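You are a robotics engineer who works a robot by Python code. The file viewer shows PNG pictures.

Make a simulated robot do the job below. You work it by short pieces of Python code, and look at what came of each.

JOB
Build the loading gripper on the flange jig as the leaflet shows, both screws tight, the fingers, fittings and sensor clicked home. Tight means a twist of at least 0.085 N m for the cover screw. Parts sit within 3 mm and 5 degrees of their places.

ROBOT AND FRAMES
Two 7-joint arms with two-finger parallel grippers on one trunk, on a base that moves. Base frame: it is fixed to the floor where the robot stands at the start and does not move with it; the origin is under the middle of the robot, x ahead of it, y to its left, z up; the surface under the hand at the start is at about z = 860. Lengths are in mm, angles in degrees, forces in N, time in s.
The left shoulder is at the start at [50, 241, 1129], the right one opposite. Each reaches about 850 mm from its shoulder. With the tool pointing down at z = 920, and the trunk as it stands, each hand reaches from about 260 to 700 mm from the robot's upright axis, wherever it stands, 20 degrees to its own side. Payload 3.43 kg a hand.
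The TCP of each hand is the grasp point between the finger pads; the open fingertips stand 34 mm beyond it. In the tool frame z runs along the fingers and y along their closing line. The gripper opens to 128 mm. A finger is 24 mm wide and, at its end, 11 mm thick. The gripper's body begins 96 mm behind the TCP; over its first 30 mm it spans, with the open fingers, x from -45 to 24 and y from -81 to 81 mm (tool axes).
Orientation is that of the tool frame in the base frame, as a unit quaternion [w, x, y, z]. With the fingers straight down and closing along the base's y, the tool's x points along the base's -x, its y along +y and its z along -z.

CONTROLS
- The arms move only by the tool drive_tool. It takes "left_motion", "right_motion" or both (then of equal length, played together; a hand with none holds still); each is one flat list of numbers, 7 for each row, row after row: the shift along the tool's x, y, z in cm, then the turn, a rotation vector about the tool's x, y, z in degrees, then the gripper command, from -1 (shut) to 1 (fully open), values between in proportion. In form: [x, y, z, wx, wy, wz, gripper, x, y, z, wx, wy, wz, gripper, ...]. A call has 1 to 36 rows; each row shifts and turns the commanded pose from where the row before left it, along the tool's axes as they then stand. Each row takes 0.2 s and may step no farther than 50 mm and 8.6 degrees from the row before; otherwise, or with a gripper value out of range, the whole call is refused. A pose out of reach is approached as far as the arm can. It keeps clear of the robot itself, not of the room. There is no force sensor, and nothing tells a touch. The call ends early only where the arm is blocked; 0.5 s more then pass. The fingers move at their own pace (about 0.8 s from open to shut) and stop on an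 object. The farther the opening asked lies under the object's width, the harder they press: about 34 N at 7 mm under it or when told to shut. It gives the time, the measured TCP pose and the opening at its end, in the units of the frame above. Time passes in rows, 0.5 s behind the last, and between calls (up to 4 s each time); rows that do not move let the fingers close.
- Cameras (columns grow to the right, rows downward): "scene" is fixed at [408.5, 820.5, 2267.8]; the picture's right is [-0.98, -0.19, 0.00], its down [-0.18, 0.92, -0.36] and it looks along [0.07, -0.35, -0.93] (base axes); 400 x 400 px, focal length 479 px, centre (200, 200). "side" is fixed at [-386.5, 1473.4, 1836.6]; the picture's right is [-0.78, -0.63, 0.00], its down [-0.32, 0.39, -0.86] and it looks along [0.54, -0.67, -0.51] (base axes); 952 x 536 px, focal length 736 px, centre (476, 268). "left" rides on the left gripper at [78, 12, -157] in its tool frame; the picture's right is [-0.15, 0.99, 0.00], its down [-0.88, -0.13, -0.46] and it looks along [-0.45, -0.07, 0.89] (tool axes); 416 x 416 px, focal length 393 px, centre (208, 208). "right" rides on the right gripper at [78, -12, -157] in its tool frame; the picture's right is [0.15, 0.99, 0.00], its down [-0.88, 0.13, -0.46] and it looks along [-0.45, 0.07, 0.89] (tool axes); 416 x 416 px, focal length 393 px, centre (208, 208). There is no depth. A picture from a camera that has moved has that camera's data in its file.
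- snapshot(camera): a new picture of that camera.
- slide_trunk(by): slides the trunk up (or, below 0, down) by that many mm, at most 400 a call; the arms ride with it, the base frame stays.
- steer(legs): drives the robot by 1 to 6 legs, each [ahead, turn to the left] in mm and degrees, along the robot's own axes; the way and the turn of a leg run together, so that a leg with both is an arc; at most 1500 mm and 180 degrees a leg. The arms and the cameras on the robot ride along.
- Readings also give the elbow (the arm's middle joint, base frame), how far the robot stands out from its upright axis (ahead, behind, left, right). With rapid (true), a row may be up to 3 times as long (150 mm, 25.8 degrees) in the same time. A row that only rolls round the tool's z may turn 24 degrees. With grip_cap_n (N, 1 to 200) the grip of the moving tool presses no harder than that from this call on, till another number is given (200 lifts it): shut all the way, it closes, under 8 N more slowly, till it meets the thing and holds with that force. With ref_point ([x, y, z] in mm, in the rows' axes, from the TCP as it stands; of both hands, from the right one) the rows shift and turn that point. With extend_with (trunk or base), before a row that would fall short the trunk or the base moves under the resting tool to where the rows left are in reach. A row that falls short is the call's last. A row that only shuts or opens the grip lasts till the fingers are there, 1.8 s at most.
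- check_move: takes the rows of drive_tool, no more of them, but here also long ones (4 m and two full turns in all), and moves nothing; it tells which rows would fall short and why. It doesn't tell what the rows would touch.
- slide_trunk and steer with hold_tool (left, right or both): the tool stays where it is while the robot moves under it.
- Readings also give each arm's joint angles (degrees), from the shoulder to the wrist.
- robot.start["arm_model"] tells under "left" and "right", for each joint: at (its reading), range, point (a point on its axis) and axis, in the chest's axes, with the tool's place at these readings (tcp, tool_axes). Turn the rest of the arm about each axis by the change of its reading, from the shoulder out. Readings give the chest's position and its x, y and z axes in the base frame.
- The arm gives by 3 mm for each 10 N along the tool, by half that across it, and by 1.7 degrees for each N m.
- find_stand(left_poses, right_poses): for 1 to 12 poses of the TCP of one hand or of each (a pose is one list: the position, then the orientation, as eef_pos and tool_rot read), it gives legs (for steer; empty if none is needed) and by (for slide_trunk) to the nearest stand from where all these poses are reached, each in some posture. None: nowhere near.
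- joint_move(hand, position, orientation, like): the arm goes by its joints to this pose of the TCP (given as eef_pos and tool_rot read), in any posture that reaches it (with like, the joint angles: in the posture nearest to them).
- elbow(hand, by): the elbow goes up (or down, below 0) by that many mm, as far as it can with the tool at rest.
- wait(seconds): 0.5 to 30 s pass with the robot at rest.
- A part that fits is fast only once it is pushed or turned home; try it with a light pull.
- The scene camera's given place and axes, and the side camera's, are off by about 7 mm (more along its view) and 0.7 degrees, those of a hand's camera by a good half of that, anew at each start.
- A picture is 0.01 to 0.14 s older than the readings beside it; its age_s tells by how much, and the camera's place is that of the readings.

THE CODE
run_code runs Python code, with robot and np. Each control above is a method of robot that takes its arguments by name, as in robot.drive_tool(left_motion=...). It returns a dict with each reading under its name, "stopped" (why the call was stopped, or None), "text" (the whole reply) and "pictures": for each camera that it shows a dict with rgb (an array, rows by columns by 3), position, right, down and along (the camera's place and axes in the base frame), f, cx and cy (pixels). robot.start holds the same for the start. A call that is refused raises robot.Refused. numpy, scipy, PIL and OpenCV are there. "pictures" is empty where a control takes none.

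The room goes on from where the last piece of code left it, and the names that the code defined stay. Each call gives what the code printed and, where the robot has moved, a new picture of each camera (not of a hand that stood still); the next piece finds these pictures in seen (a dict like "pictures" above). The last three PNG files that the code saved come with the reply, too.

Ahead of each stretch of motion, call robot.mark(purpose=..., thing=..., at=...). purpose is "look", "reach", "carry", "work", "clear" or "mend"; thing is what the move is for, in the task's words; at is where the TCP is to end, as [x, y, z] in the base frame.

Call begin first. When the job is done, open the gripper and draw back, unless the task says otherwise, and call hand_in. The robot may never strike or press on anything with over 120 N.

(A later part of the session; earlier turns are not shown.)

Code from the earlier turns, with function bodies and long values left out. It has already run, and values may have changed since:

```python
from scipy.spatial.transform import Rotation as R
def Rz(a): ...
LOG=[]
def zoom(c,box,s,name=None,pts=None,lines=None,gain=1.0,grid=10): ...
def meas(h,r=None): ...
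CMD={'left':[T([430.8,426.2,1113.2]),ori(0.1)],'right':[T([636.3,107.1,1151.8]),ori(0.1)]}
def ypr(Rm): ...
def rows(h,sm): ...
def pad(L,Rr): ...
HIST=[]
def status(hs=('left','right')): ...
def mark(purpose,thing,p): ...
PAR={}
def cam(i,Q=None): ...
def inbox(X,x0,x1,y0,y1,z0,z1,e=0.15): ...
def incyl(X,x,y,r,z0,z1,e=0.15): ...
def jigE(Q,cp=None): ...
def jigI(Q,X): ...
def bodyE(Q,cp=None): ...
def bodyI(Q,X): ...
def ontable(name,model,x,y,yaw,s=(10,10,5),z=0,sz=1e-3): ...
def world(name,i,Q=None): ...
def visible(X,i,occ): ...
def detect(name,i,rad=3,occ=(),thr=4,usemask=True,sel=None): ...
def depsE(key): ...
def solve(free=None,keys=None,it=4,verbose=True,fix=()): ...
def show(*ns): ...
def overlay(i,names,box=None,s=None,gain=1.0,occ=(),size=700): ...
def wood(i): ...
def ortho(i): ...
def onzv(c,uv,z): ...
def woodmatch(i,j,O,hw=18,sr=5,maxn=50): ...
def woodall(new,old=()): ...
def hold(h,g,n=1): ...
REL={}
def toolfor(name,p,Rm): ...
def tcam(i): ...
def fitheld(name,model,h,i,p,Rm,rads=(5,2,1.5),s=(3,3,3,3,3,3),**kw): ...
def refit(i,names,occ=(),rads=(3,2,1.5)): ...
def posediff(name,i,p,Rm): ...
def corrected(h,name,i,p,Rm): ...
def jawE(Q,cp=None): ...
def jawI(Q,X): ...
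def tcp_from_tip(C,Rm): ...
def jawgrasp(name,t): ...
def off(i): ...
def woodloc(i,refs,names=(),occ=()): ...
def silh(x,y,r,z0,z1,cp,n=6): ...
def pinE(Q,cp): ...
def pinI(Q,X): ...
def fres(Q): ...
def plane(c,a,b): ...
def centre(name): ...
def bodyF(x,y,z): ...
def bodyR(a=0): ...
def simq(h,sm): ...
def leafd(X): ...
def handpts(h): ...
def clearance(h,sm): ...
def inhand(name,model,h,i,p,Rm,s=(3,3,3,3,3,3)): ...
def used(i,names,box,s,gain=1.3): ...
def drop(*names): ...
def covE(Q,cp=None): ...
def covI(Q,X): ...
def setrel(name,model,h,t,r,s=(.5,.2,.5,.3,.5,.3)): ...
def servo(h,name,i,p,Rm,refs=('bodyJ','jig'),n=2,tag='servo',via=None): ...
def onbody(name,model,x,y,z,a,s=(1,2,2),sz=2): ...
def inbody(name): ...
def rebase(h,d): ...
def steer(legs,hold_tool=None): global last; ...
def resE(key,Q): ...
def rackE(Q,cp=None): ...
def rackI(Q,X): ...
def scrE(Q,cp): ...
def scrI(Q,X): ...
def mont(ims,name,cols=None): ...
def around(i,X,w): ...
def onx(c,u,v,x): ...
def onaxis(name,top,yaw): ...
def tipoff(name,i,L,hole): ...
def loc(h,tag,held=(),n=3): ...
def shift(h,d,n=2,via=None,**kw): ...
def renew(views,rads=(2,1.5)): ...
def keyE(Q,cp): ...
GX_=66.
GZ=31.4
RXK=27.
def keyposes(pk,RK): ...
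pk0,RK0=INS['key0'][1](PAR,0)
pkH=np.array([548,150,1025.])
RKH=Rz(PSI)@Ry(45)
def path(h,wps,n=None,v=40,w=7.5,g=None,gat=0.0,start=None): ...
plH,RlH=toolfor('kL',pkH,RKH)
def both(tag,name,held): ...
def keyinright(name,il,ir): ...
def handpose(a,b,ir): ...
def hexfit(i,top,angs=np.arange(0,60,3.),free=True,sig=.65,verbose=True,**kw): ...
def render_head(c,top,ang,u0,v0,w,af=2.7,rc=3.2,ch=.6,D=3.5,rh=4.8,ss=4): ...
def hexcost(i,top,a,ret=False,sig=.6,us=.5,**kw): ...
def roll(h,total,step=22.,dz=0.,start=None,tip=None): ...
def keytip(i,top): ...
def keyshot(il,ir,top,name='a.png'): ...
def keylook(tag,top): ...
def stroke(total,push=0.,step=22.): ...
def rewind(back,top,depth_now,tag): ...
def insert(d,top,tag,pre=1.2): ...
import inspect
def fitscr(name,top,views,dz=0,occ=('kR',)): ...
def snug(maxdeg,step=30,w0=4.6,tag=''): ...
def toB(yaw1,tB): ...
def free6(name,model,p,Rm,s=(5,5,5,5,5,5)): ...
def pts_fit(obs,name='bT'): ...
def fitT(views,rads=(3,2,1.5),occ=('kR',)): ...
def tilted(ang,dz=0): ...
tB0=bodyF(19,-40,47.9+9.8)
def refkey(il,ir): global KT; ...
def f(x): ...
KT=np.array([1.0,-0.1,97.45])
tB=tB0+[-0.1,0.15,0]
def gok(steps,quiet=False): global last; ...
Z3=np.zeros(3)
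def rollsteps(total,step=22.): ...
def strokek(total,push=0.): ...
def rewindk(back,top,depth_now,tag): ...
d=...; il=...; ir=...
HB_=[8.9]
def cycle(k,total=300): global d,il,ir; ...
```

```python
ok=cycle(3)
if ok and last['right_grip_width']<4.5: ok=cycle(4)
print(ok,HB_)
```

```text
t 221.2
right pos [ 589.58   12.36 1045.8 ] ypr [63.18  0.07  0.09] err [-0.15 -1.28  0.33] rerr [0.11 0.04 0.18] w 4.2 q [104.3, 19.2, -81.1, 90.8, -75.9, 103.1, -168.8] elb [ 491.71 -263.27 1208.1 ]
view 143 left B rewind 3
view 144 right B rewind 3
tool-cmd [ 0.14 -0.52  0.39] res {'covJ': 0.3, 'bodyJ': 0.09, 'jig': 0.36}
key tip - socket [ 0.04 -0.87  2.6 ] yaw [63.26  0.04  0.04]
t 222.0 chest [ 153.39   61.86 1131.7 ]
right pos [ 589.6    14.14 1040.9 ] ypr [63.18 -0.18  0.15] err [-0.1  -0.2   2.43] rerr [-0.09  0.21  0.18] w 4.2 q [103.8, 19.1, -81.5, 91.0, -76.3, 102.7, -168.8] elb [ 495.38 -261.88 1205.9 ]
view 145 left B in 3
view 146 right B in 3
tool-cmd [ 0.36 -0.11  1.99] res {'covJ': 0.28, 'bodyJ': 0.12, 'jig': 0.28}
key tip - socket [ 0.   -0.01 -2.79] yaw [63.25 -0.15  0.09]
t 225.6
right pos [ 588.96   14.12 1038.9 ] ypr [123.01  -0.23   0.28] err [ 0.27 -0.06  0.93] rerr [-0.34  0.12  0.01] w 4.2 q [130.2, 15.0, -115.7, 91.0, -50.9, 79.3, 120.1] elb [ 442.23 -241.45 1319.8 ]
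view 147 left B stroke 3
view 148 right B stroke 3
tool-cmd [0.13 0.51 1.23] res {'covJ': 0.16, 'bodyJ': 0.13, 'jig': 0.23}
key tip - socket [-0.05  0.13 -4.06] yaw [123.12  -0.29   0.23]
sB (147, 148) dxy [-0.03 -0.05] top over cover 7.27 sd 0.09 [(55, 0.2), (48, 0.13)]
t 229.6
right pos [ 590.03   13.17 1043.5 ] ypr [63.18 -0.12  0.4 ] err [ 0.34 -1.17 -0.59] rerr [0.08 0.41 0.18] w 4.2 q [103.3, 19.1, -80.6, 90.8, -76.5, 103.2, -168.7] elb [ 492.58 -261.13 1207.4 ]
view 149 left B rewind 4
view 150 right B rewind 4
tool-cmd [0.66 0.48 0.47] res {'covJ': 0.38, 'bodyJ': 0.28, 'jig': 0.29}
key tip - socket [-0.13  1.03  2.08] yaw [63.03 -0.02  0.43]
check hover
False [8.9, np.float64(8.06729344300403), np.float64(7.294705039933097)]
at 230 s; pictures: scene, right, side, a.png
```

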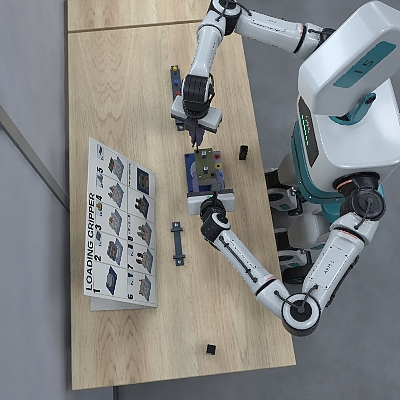

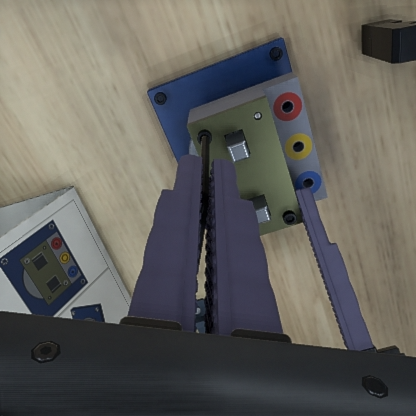

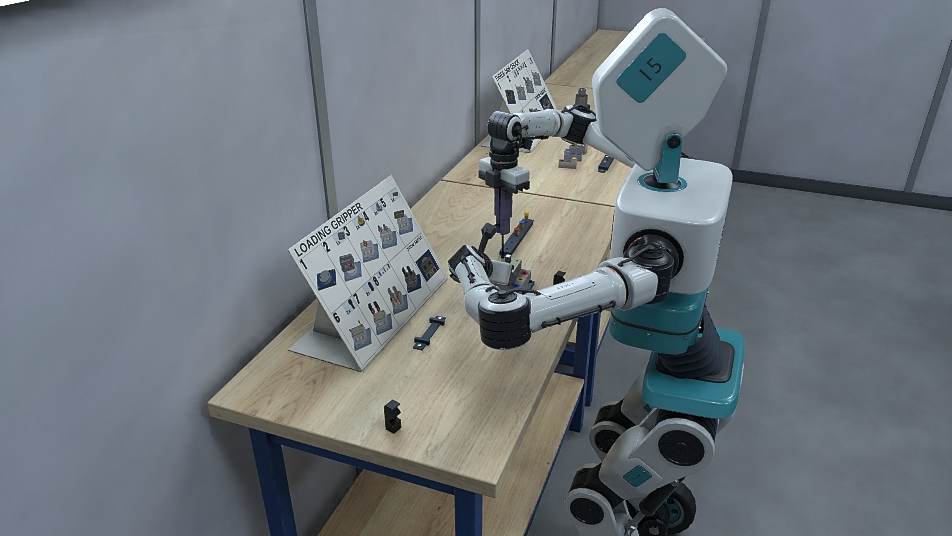

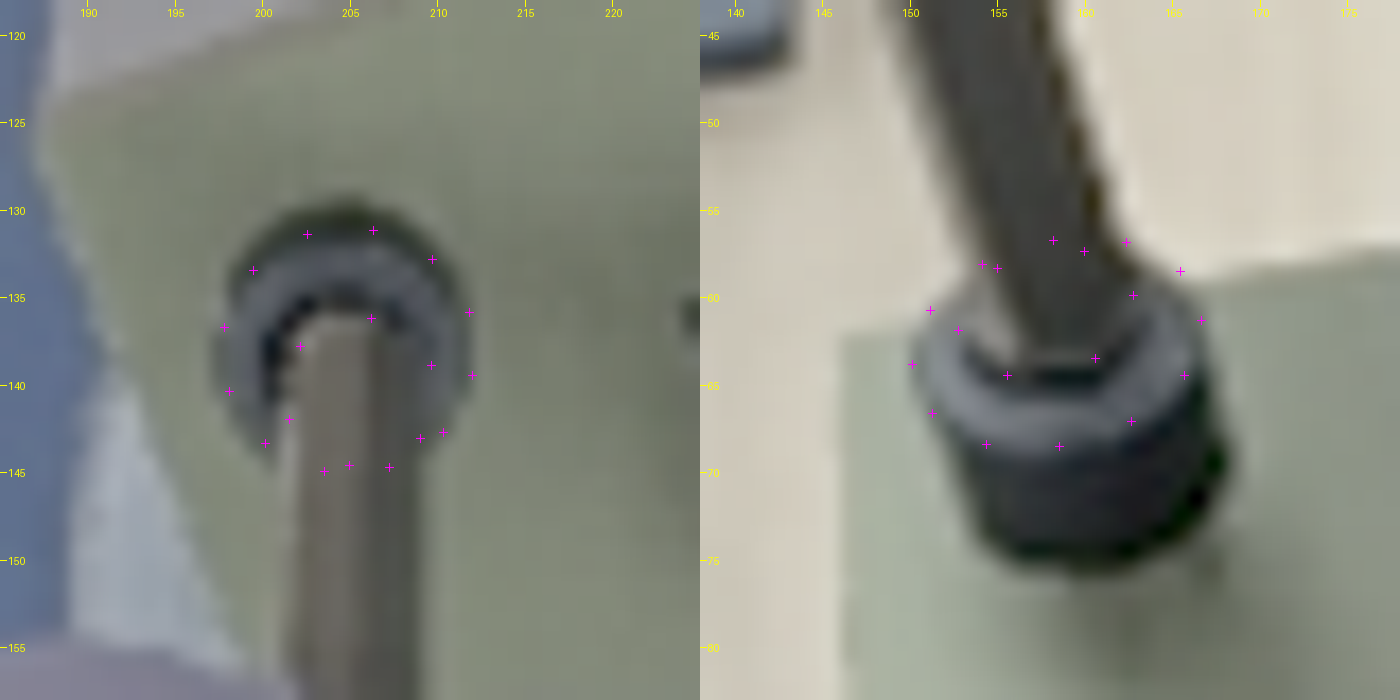

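```python
def cycle2(k,total=300):
    global il,ir,d
    top=np.array([tB[0],tB[1],937.74+HB_[-1]])
    il,ir,d=insert(d,top,'B in %d'%k,pre=1.9)
    if d[2]>-2.5: print('not in');keyshot(il,ir,top);return False
    if total:
        strokek(total,0.5)
        il,ir,d=keylook('B stroke %d'%k,top)
        fitscr('sB',tB,(il,ir),HB_[-1]-total/400-9.8);HB_.append(.5*(PAR['p_sB'][3]+PAR['z0'][0]-937.74)+.5*(HB_[-1]-total/400))
    keyshot(il,ir,np.array([tB[0],tB[1],937.74+HB_[-1]]));return True
print(cycle2(4),HB_)
```

```text
t 230.3 chest [ 152.9    61.27 1135.  ]
right pos [ 591.27   13.1  1040.  ] ypr [63.02 -0.03  0.32] err [ 1.47 -0.41  2.39] rerr [0.12 0.3  0.02] w 4.2 q [102.8, 19.4, -80.9, 91.4, -77.0, 102.7, -168.4] elb [ 495.09 -259.07 1205.4 ]
view 151 left B in 4
view 152 right B in 4
tool-cmd [0.48 0.29 2.28] res {'covJ': 0.27, 'bodyJ': 0.09, 'jig': 0.28}
key tip - socket [ 0.01  0.11 -2.6 ] yaw [63.09  0.08  0.34]
t 234.0
right pos [ 588.17   12.9  1038.1 ] ypr [122.87   0.19  -0.18] err [-0.63 -0.46  0.99] rerr [ 0.25 -0.05 -0.13] w 4.2 q [127.2, 16.8, -112.4, 92.0, -54.4, 80.6, 122.2] elb [ 447.46 -251.72 1311.7 ]
view 153 left B stroke 4
view 154 right B stroke 4
tool-cmd [-0.33  0.03  1.25] res {'covJ': 0.21, 'bodyJ': 0.21, 'jig': 0.27}
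key tip - socket [-0.41 -0.17 -4.12] yaw [123.08   0.2   -0.08]
sB (153, 154) dxy [-0.04 -0.18] top over cover 6.42 sd 0.09 [(57, 0.21), (48, 0.17)]
True [8.9, np.float64(8.06729344300403), np.float64(7.294705039933097), np.float64(6.481968371841904)]
at 234 s; pictures: scene, right, side, a.png
```

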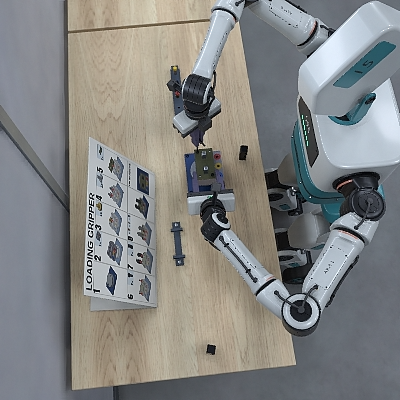

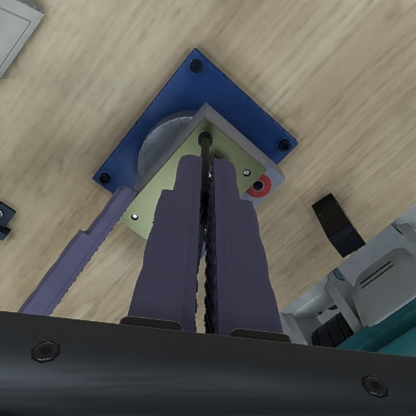

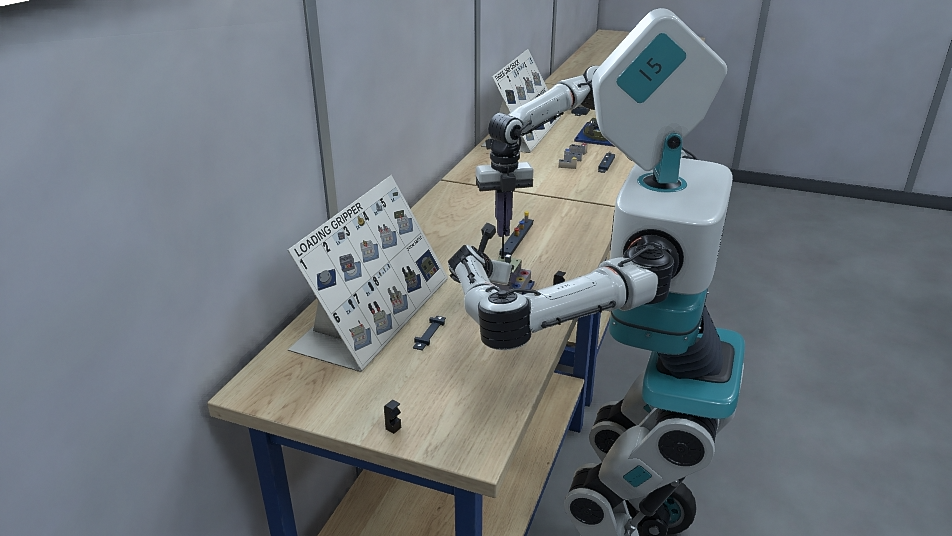

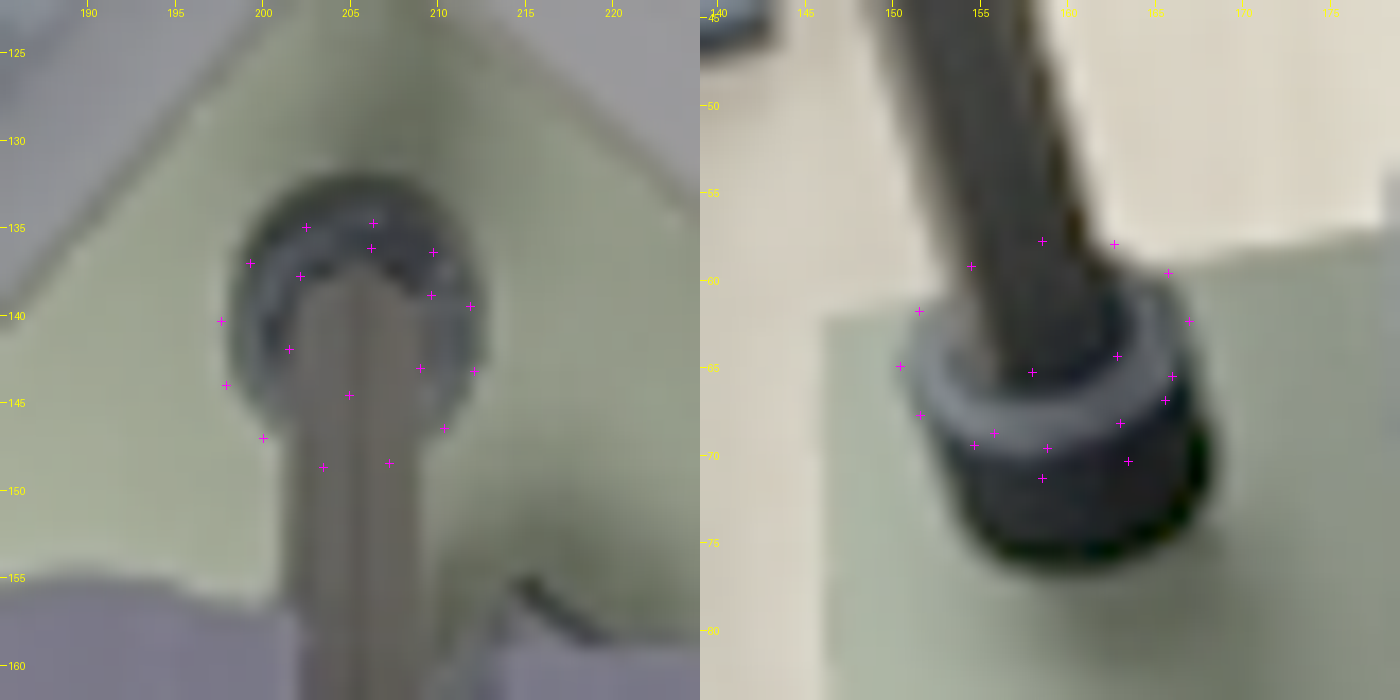

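```python
top=np.array([tB[0],tB[1],937.74+HB_[-1]])
il,ir,d=rewindk(298,top,3.3,'B rewind 5')
if np.hypot(*d[:2])<1.5 and d[2]>0.8: print(cycle2(5),HB_)
```

```text
t 238.0
right pos [ 589.89   12.69 1042.4 ] ypr [63.18  0.07  0.09] err [ 0.09 -0.83 -0.86] rerr [0.11 0.04 0.18] w 4.2 q [102.4, 19.1, -79.5, 91.1, -77.5, 104.0, -168.4] elb [ 496.48 -261.69 1201.2 ]
view 155 left B rewind 5
view 156 right B rewind 5
tool-cmd [ 0.41  0.42 -0.31] res {'covJ': 0.26, 'bodyJ': 0.1, 'jig': 0.24}
key tip - socket [0.31 0.06 1.28] yaw [63.2   0.09  0.1 ]
t 239.0 chest [ 152.68   60.92 1133.9 ]
right pos [ 588.83   13.33 1038.1 ] ypr [63.18  0.15  0.18] err [-0.72 -0.14  0.52] rerr [0.21 0.09 0.18] w 4.2 q [101.9, 19.4, -79.6, 91.7, -77.9, 103.5, -168.3] elb [ 495.91 -264.24 1198.3 ]
view 157 left B in 5
view 158 right B in 5
tool-cmd [0.26 0.22 1.18] res {'covJ': 0.29, 'bodyJ': 0.1, 'jig': 0.24}
key tip - socket [-0.05  0.07 -2.91] yaw [63.3   0.24  0.15]
t 242.6
right pos [ 587.67   12.63 1038.1 ] ypr [123.27   0.15  -0.07] err [-0.88 -0.68  1.02] rerr [0.16 0.02 0.27] w 4.2 q [125.3, 17.6, -110.0, 92.1, -56.4, 82.0, 122.9] elb [ 452.23 -255.27 1303.7 ]
view 159 left B stroke 5
view 160 right B stroke 5
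tool-cmd [-0.37 -0.06  0.38] res {'covJ': 0.33, 'bodyJ': 0.43, 'jig': 0.37}
key tip - socket [-0.61 -0.31 -4.21] yaw [123.54   0.18  -0.13]
sB (159, 160) dxy [-0.07 -0.35] top over cover 5.69 sd 0.09 [(54, 0.18), (54, 0.24)]
True [8.9, np.float64(8.06729344300403), np.float64(7.294705039933097), np.float64(6.481968371841904), np.float64(5.713275299251423)]
at 243 s; pictures: scene, side, a.png
```

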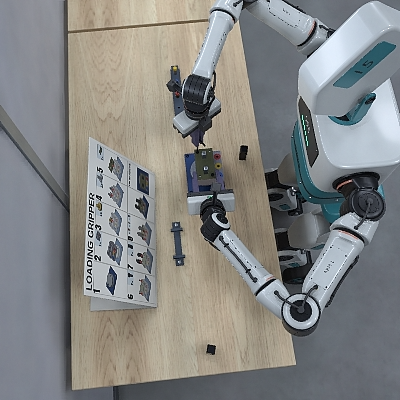

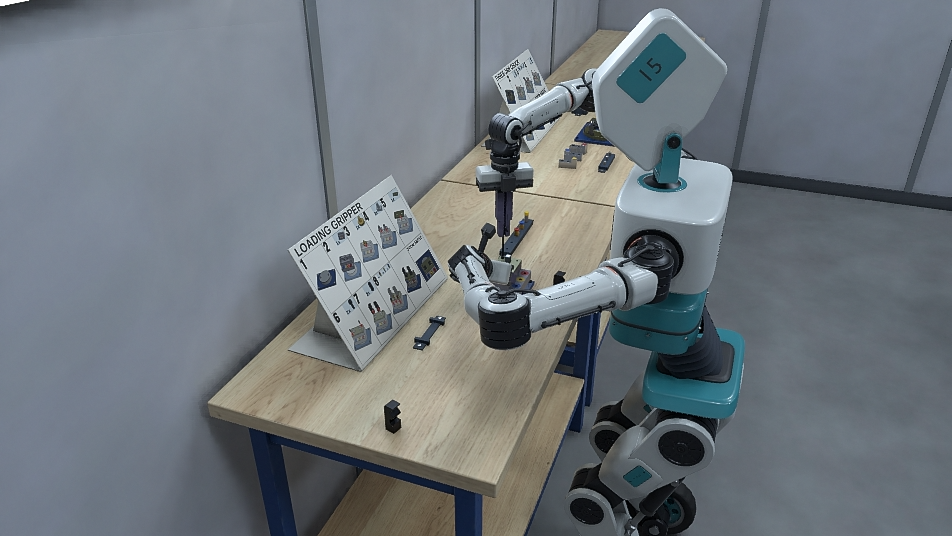

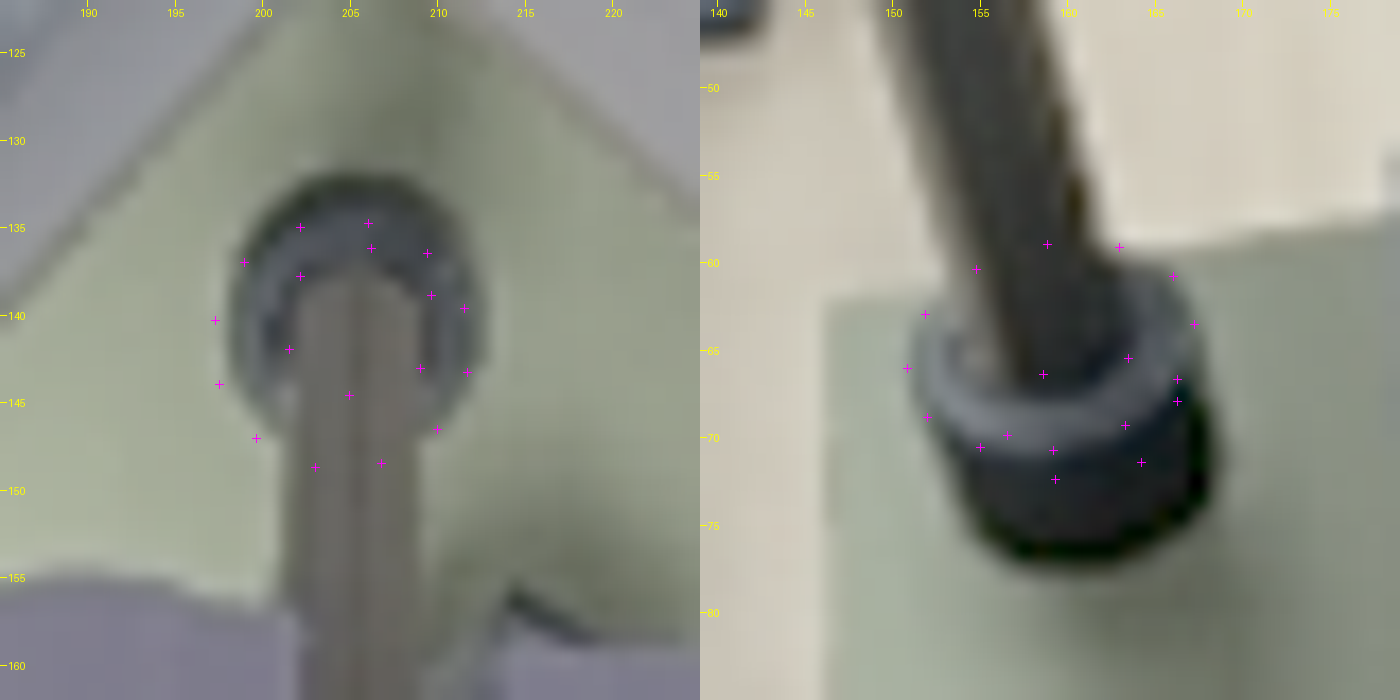

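```python
def snugk(maxdeg,step=30,wmax=4.6,push=0):
    done=0
    while done<maxdeg-1:
        st=min(step,maxdeg-done)
        gok(([([0,0,-push],6)]+rollsteps(st-6,16)) if push and not done else rollsteps(st,16),quiet=True);done+=st
        p,Rm=meas('right');e=R.from_matrix(Rm@CMD['right'][1].T).as_rotvec(degrees=True)
        print(done,'w',last['right_grip_width'],'lag',e.round(2),'err',(p-CMD['right'][0]).round(2),'q7',last['right_joint angles'][6])
        if last['right_grip_width']>wmax or e[2]>1.4 or last['stopped']: break
    return done
n=snugk(40,20,4.5,push=0.6)
top=np.array([tB[0],tB[1],937.74+5.6])
il,ir,d=keylook('B stroke 5b',top)
mont([zoom(cam(k),(165,120,255,330),4,gain=2.2,grid=20) for k in (132,160,ir)],'b.png')
```

```text
20 w 4.2 lag [0.41 0.07 0.51] err [-0.77 -0.87  1.62] q7 140.8
40 w 4.5 lag [ 0.12 -0.19  0.39] err [-1.03 -0.64  1.52] q7 159.5
view 161 left B stroke 5b
view 162 right B stroke 5b
tool-cmd [-0.28  0.1   1.62] res {'covJ': 0.31, 'bodyJ': 0.27, 'jig': 0.25}
key tip - socket [-0.2  -0.33 -2.68] yaw [83.73  0.13 -0.18]
at 244 s; pictures: scene, right, side, b.png
```

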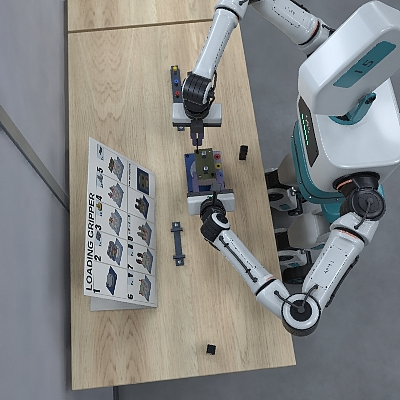

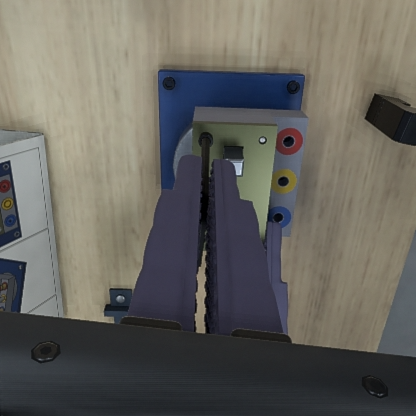

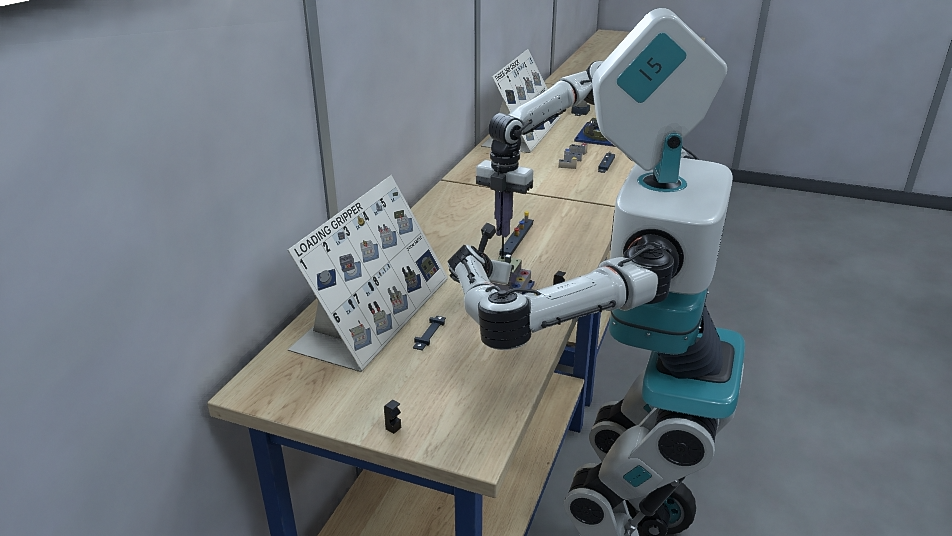

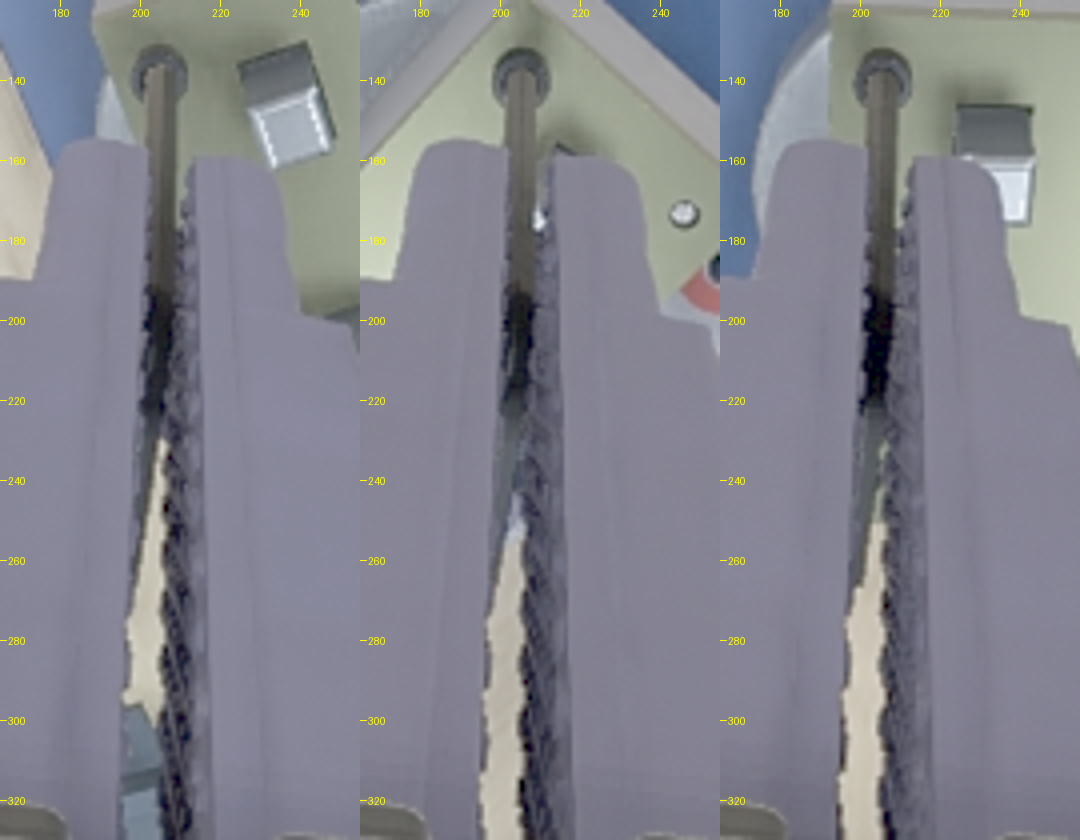

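```python
gok([(Z3,-5),([0,0,1.5],0),([0,0,2.5],0),([0,0,2.3],0),(Z3,0)])
il,ir,d=keylook('B out',top)
if d[2]>0.8:
    gok(rollsteps(-301))
    il,ir,d=keylook('B rewind 6',top)
    if np.hypot(*d[:2])<1.5 and d[2]>0.8:
        il,ir,d=insert(d,top,'B in 6',pre=1.9)
keyshot(il,ir,top)
```

```text
t 245.1
right pos [ 589.98   12.66 1042.7 ] ypr [88.27  0.18  0.14] err [ 0.87 -0.87 -0.08] rerr [0.19 0.13 0.27] w 3.9 q [130.2, 15.7, -115.8, 91.4, -50.9, 78.8, 154.6] elb [ 441.4  -244.85 1323.8 ]
view 163 left B out
view 164 right B out
tool-cmd [0.1  0.23 0.23] res {'covJ': 0.18, 'bodyJ': 0.15, 'jig': 0.16}
key tip - socket [-0.24 -0.16  2.22] yaw [88.39  0.13  0.05]
t 248.6
right pos [ 590.6    13.31 1042.6 ] ypr [29.26 -0.02  0.26] err [ 0.59  0.21 -0.18] rerr [0.22 0.14 0.26] w 3.9 q [103.4, 19.5, -81.4, 91.3, -76.6, 102.4, -134.9] elb [ 490.57 -264.28 1211.  ]
view 165 left B rewind 6
view 166 right B rewind 6
tool-cmd [ 0.56 -0.02  0.1 ] res {'covJ': 0.36, 'bodyJ': 0.11, 'jig': 0.18}
key tip - socket [ 0.28 -0.36  2.1 ] yaw [29.3   0.07  0.15]
t 249.3 chest [ 153.97   61.37 1136.1 ]
right pos [ 590.13   13.14 1037.  ] ypr [29.01 -0.06  0.15] err [ 0.34 -0.25  0.71] rerr [0.1  0.13 0.01] w 3.9 q [103.0, 19.6, -81.7, 91.8, -77.0, 101.9, -134.5] elb [ 496.   -264.99 1205.1 ]
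view 167 left B in 6
view 168 right B in 6
tool-cmd [0.57 0.06 1.67] res {'covJ': 0.31, 'bodyJ': 0.12, 'jig': 0.16}
key tip - socket [ 0.02  0.04 -2.84] yaw [29.13  0.06  0.18]
at 249 s; pictures: scene, right, side, a.png
```

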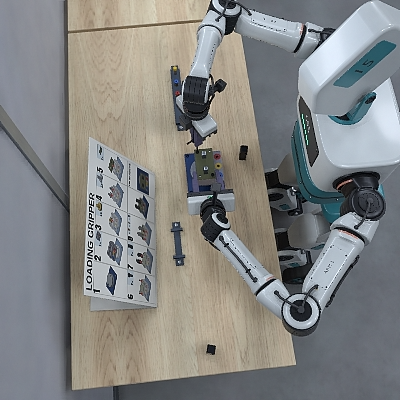

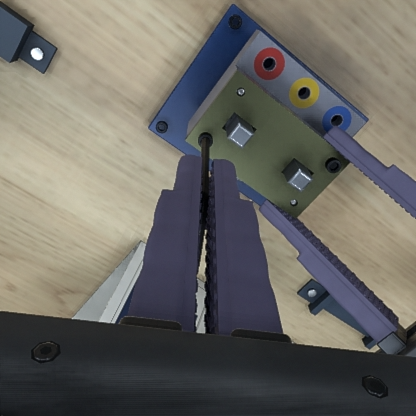

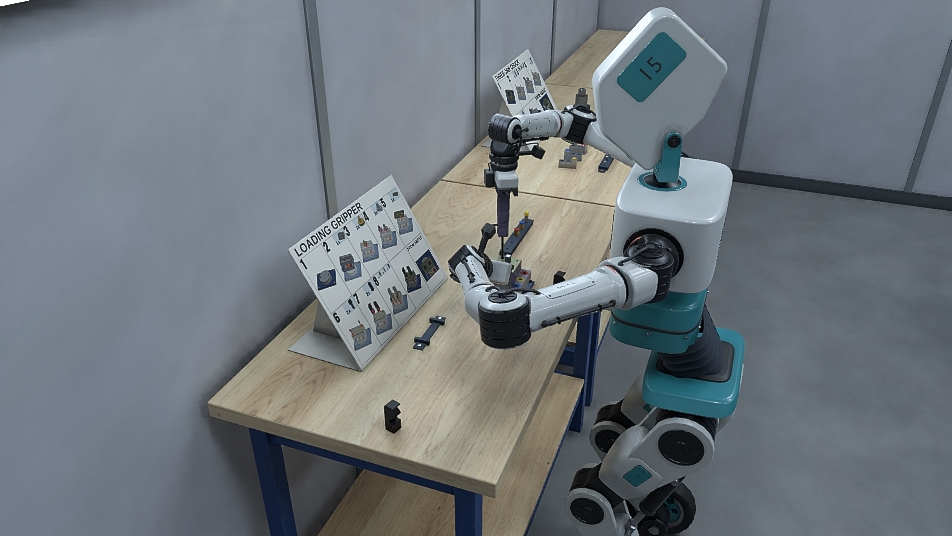

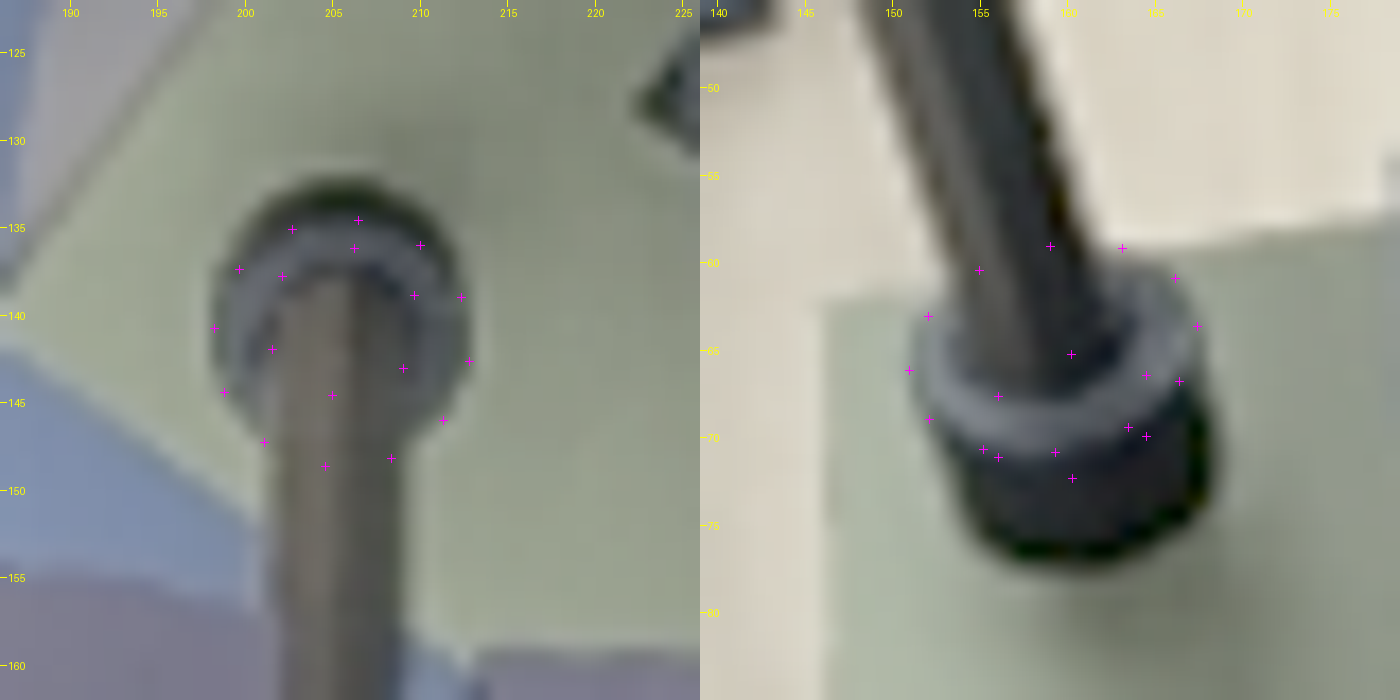

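```python
n=snugk(150,15,5.5,push=0.3)
il,ir,d=keylook('B final',top)
mont([zoom(cam(k),(165,120,255,330),4,gain=2.2,grid=20) for k in (168,126,ir)],'b.png')
```

```text
15 w 4.5 lag [-0.12 -0.23  0.8 ] err [-0.47 -0.23  1.81] q7 -119.9
30 w 4.5 lag [-0.26 -0.19  1.02] err [-0.4   0.1   1.81] q7 -105.3
45 w 4.5 lag [-0.   -0.    1.06] err [-0.15 -0.24  1.81] q7 -90.8
60 w 4.6 lag [-0.2  -0.16  1.14] err [-0.5   0.67  2.31] q7 -76.1
75 w 4.8 lag [-0.22 -0.14  1.12] err [-0.66  0.56  2.31] q7 -61.4
90 w 4.8 lag [-0.11  0.23  1.18] err [-0.55  0.14  0.41] q7 -46.7
105 w 5.8 lag [0.09 0.4  1.  ] err [-0.03  0.17  0.31] q7 -32.1
view 169 left B final
view 170 right B final
tool-cmd [ 0.02 -0.78  1.21] res {'covJ': 0.33, 'bodyJ': 0.1, 'jig': 0.17}
key tip - socket [-1.22 -1.06 -3.59] yaw [-74.94  -0.14  -0.41]
at 254 s; pictures: scene, right, side, b.png
```

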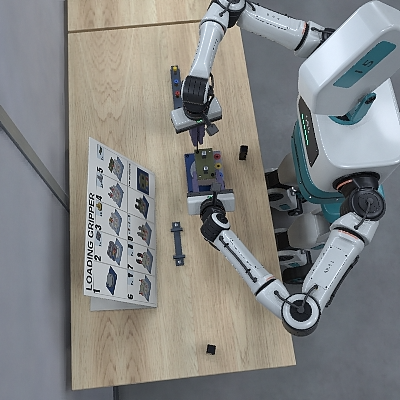

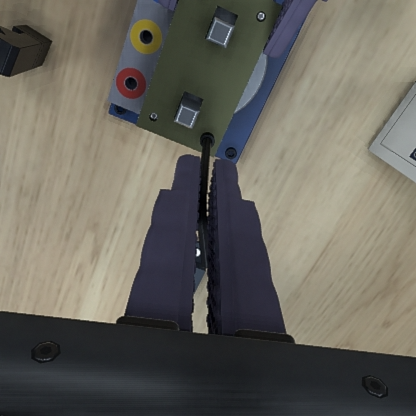

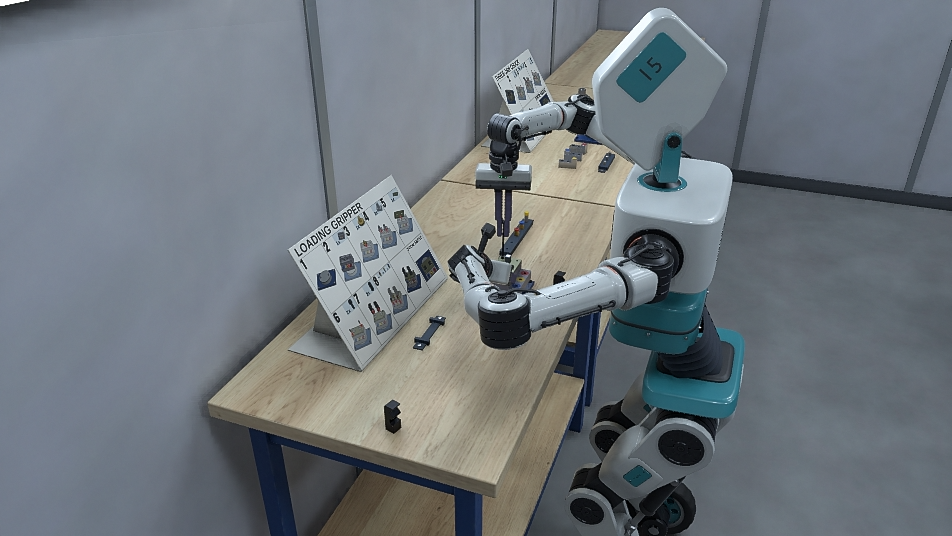

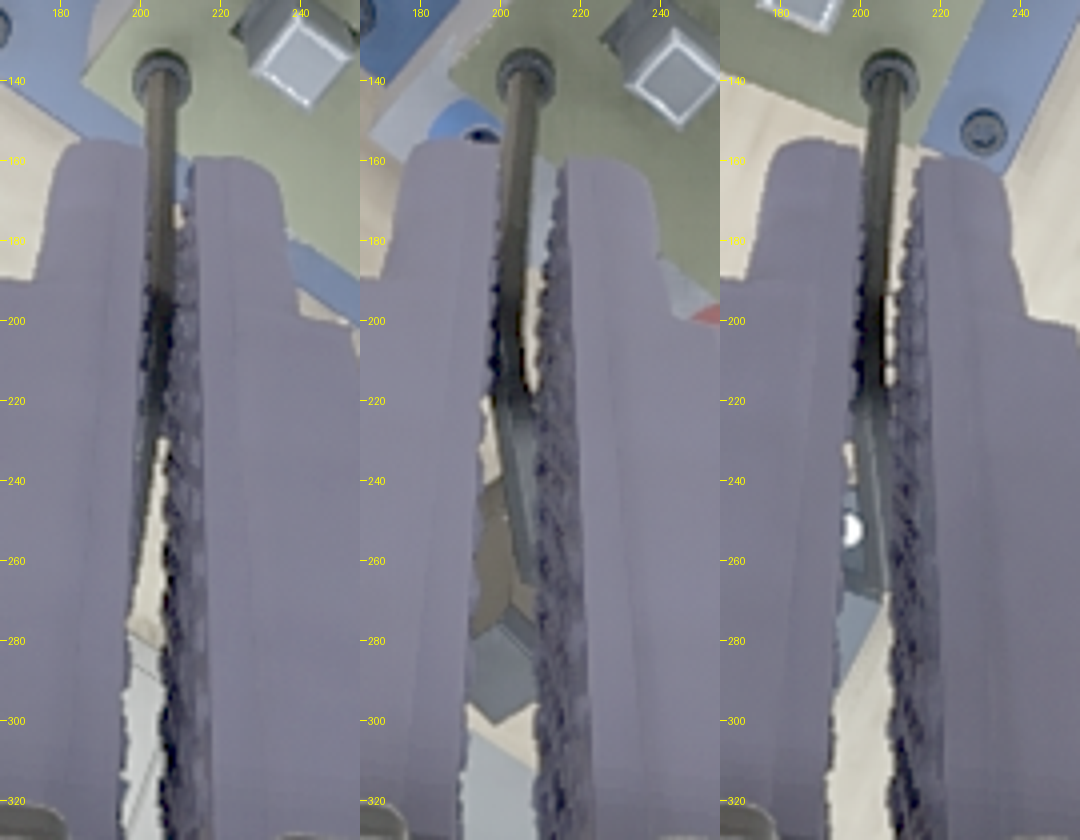

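```python
mark('clear','hex key',CMD['right'][0]+[0,0,8])
gok([(Z3,-8),(Z3,-7),(Z3,0),([0.3,0.3,1.5],0),([0,0,2.5],0),([0,0,4],0)])
il,ir,d=keylook('B done',top)
PAR['f_bT'][:]=0;fitT([il,ir])
drop('bT','cT2')
tip=refkey(il,ir)
keyshot(il,ir,top)
```

```text
t 255.4
right pos [ 589.29   11.09 1044.7 ] ypr [-60.69  -0.11  -0.04] err [-0.54 -1.2   0.71] rerr [0.07 0.09 0.31] w 4.1 q [109.4, 20.1, -88.3, 91.3, -71.4, 97.7, -46.5] elb [ 487.23 -265.97 1231.9 ]
view 171 left B done
view 172 right B done
tool-cmd [ 0.29 -1.26  0.53] res {'covJ': 0.26, 'bodyJ': 0.11, 'jig': 0.18}
key tip - socket [ 0.12 -1.05  3.73] yaw [-60.56  -0.12   0.08]
[-0.12  0.22 -0.05  0.2   0.05 -0.38] [0.07 0.09 0.12 0.08 0.1  0.05] [array([ 0.65,  0.97, -0.03]), array([ 0.32, -1.15,  0.77])] {('covJ', 171): 0.28, ('bodyJ', 171): 0.15, ('jig', 171): 0.27, ('covJ', 172): 0.25, ('bodyJ', 172): 0.13, ('jig', 172): 0.19, ('bT', 171): 0.08, ('cT2', 171): 0.23, ('bT', 172): 0.09, ('cT2', 172): 0.27}
holes [array([0.1 , 0.22, 0.06]), array([-0.33,  0.22, -0.16])]
[27, 29] [-0.12 -0.1  -0.91 -0.2   0.42  0.26] [0.76 0.2  0.45 0.16 0.59 0.95] tip [ 1.54  0.08 96.53] old [ 1.   -0.1  97.45] axis [1.13 0.13]
at 255 s; pictures: scene, right, side, a.png
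```

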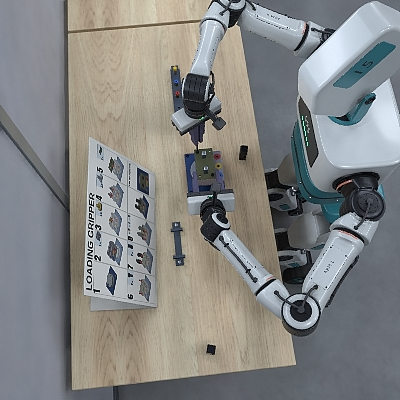

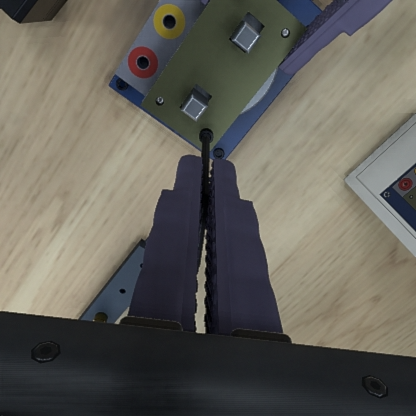

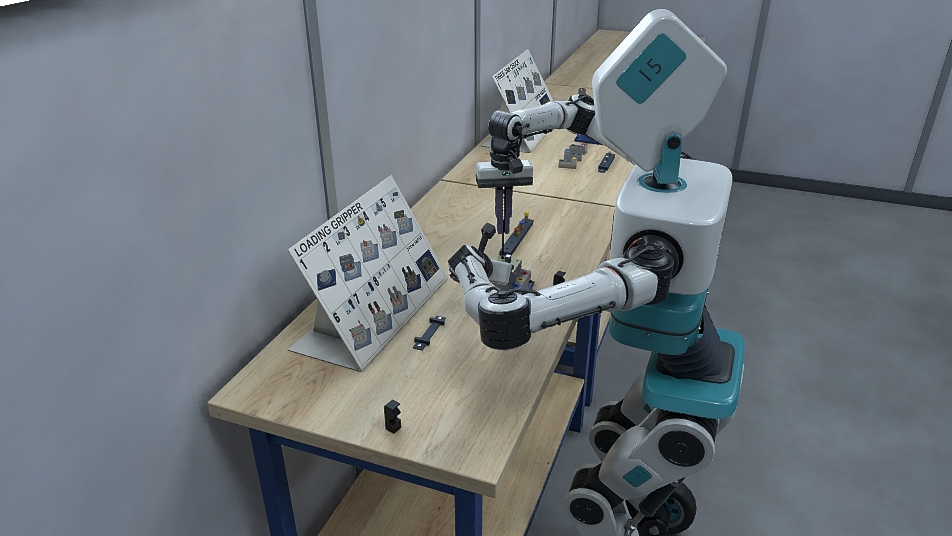

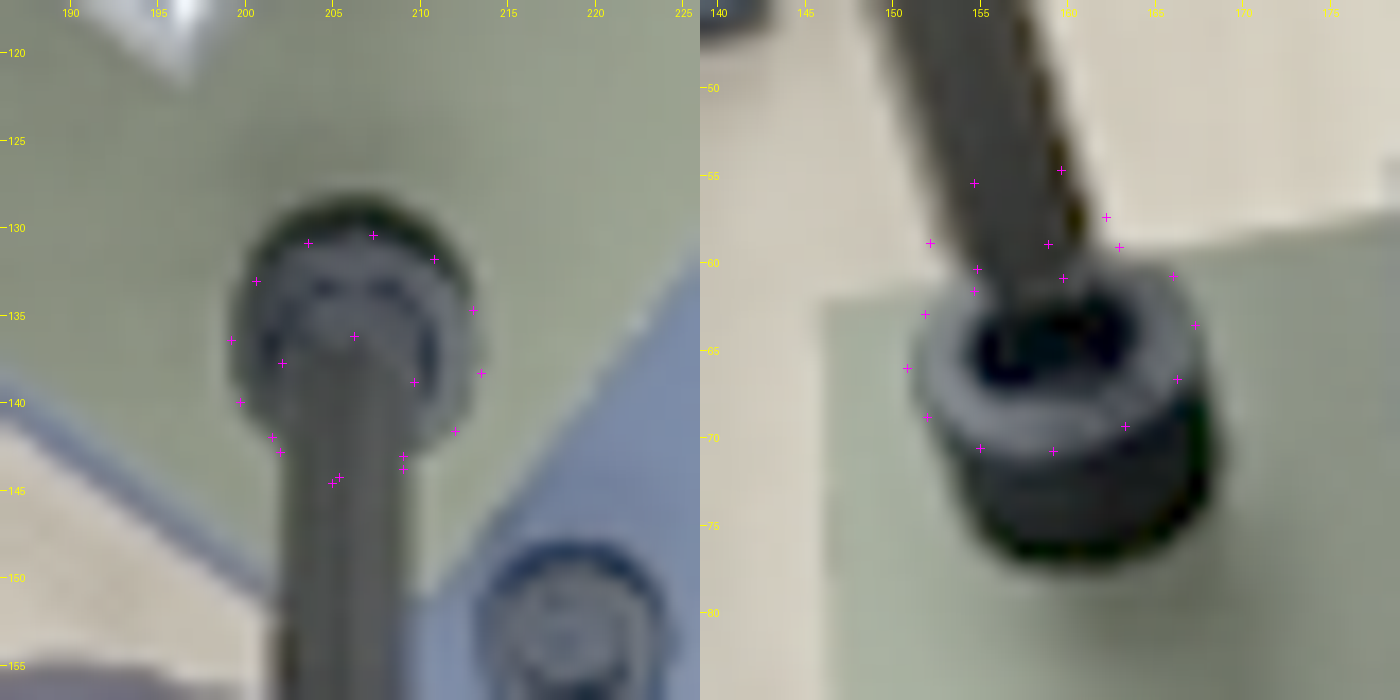

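```python
print('plH',plH,ypr(RlH),'GX_',GX_,'GZ',GZ,'RXK',RXK)
print('kL',REL['kL'](),'kR',REL['kR']())
prH2,RrH2=toolfor('kR',pkH,RKH);plH2,RlH2=toolfor('kL',pkH,RKH)
print(prH2,ypr(RrH2),plH2,ypr(RlH2))
for k in (75,77,79,76,78,80,72,73,74): print(k,LOG[k]['tag'],LOG[k]['cmd'][0],ypr(LOG[k]['cmd'][1]))
print(pk0,RK0,PAR['p_key0'])
mont([zoom(cam(k),(0,0,416,416),1.1,gain=1.2,grid=50) for k in (77,78,79,80)],'a.png')
mont([zoom(cam(k),(0,0,416,416),1.1,gain=1.2,grid=50) for k in (55,72,74,3)],'b.png')
```

```text
plH [ 588.32  207.11 1000.47] [ 55.   -44.82   0.08] GX_ 66.0 GZ 31.4 RXK 27.0
kL (array([66.88,  0.23, 31.88]), array([[-1.,  0., -0.],
       [ 0.,  1.,  0.],
       [ 0.,  0., -1.]])) kR (array([-0.27, -0.14,  4.71]), array([[ 0.02,  1.  , -0.01],
       [ 0.  ,  0.01,  1.  ],
       [ 1.  , -0.02, -0.  ]]))
[ 545.85  147.57 1028.43] [-35.52   1.08  44.87] [ 588.32  207.11 1000.47] [ 55.   -44.82   0.08]
75 hand1 [ 588.32  207.11 1000.47] [ 55.   -44.82   0.08]
77 hand2 [ 588.32  207.11 1000.47] [ 55.   -44.82   0.08]
79 hand3 [ 588.32  207.11 1000.47] [ 55.   -44.82   0.08]
76 hand1 [ 522.85  114.09 1068.84] [-35.  -0.  45.]
78 hand2 [ 547.43  146.87 1028.79] [-34.7   0.3  45.2]
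80 hand3 [ 547.43  146.87 1028.79] [-34.7   0.3  45.2]
72 atkey [700.52 537.42 895.72] [-98.61  -0.     0.  ]
73 gripkey [700.13 537.48 894.82] [-98.61  -0.     0.  ]
74 liftkey [700.13 537.48 914.82] [-98.61  -0.     0.  ]
[707.99 603.39 861.94] [[-0.15  0.99  0.  ]
 [-0.99 -0.15 -0.  ]
 [-0.    0.    1.  ]] [707.99 603.39 -98.61   2.5 ]
at 255 s; pictures: a.png, b.png
```

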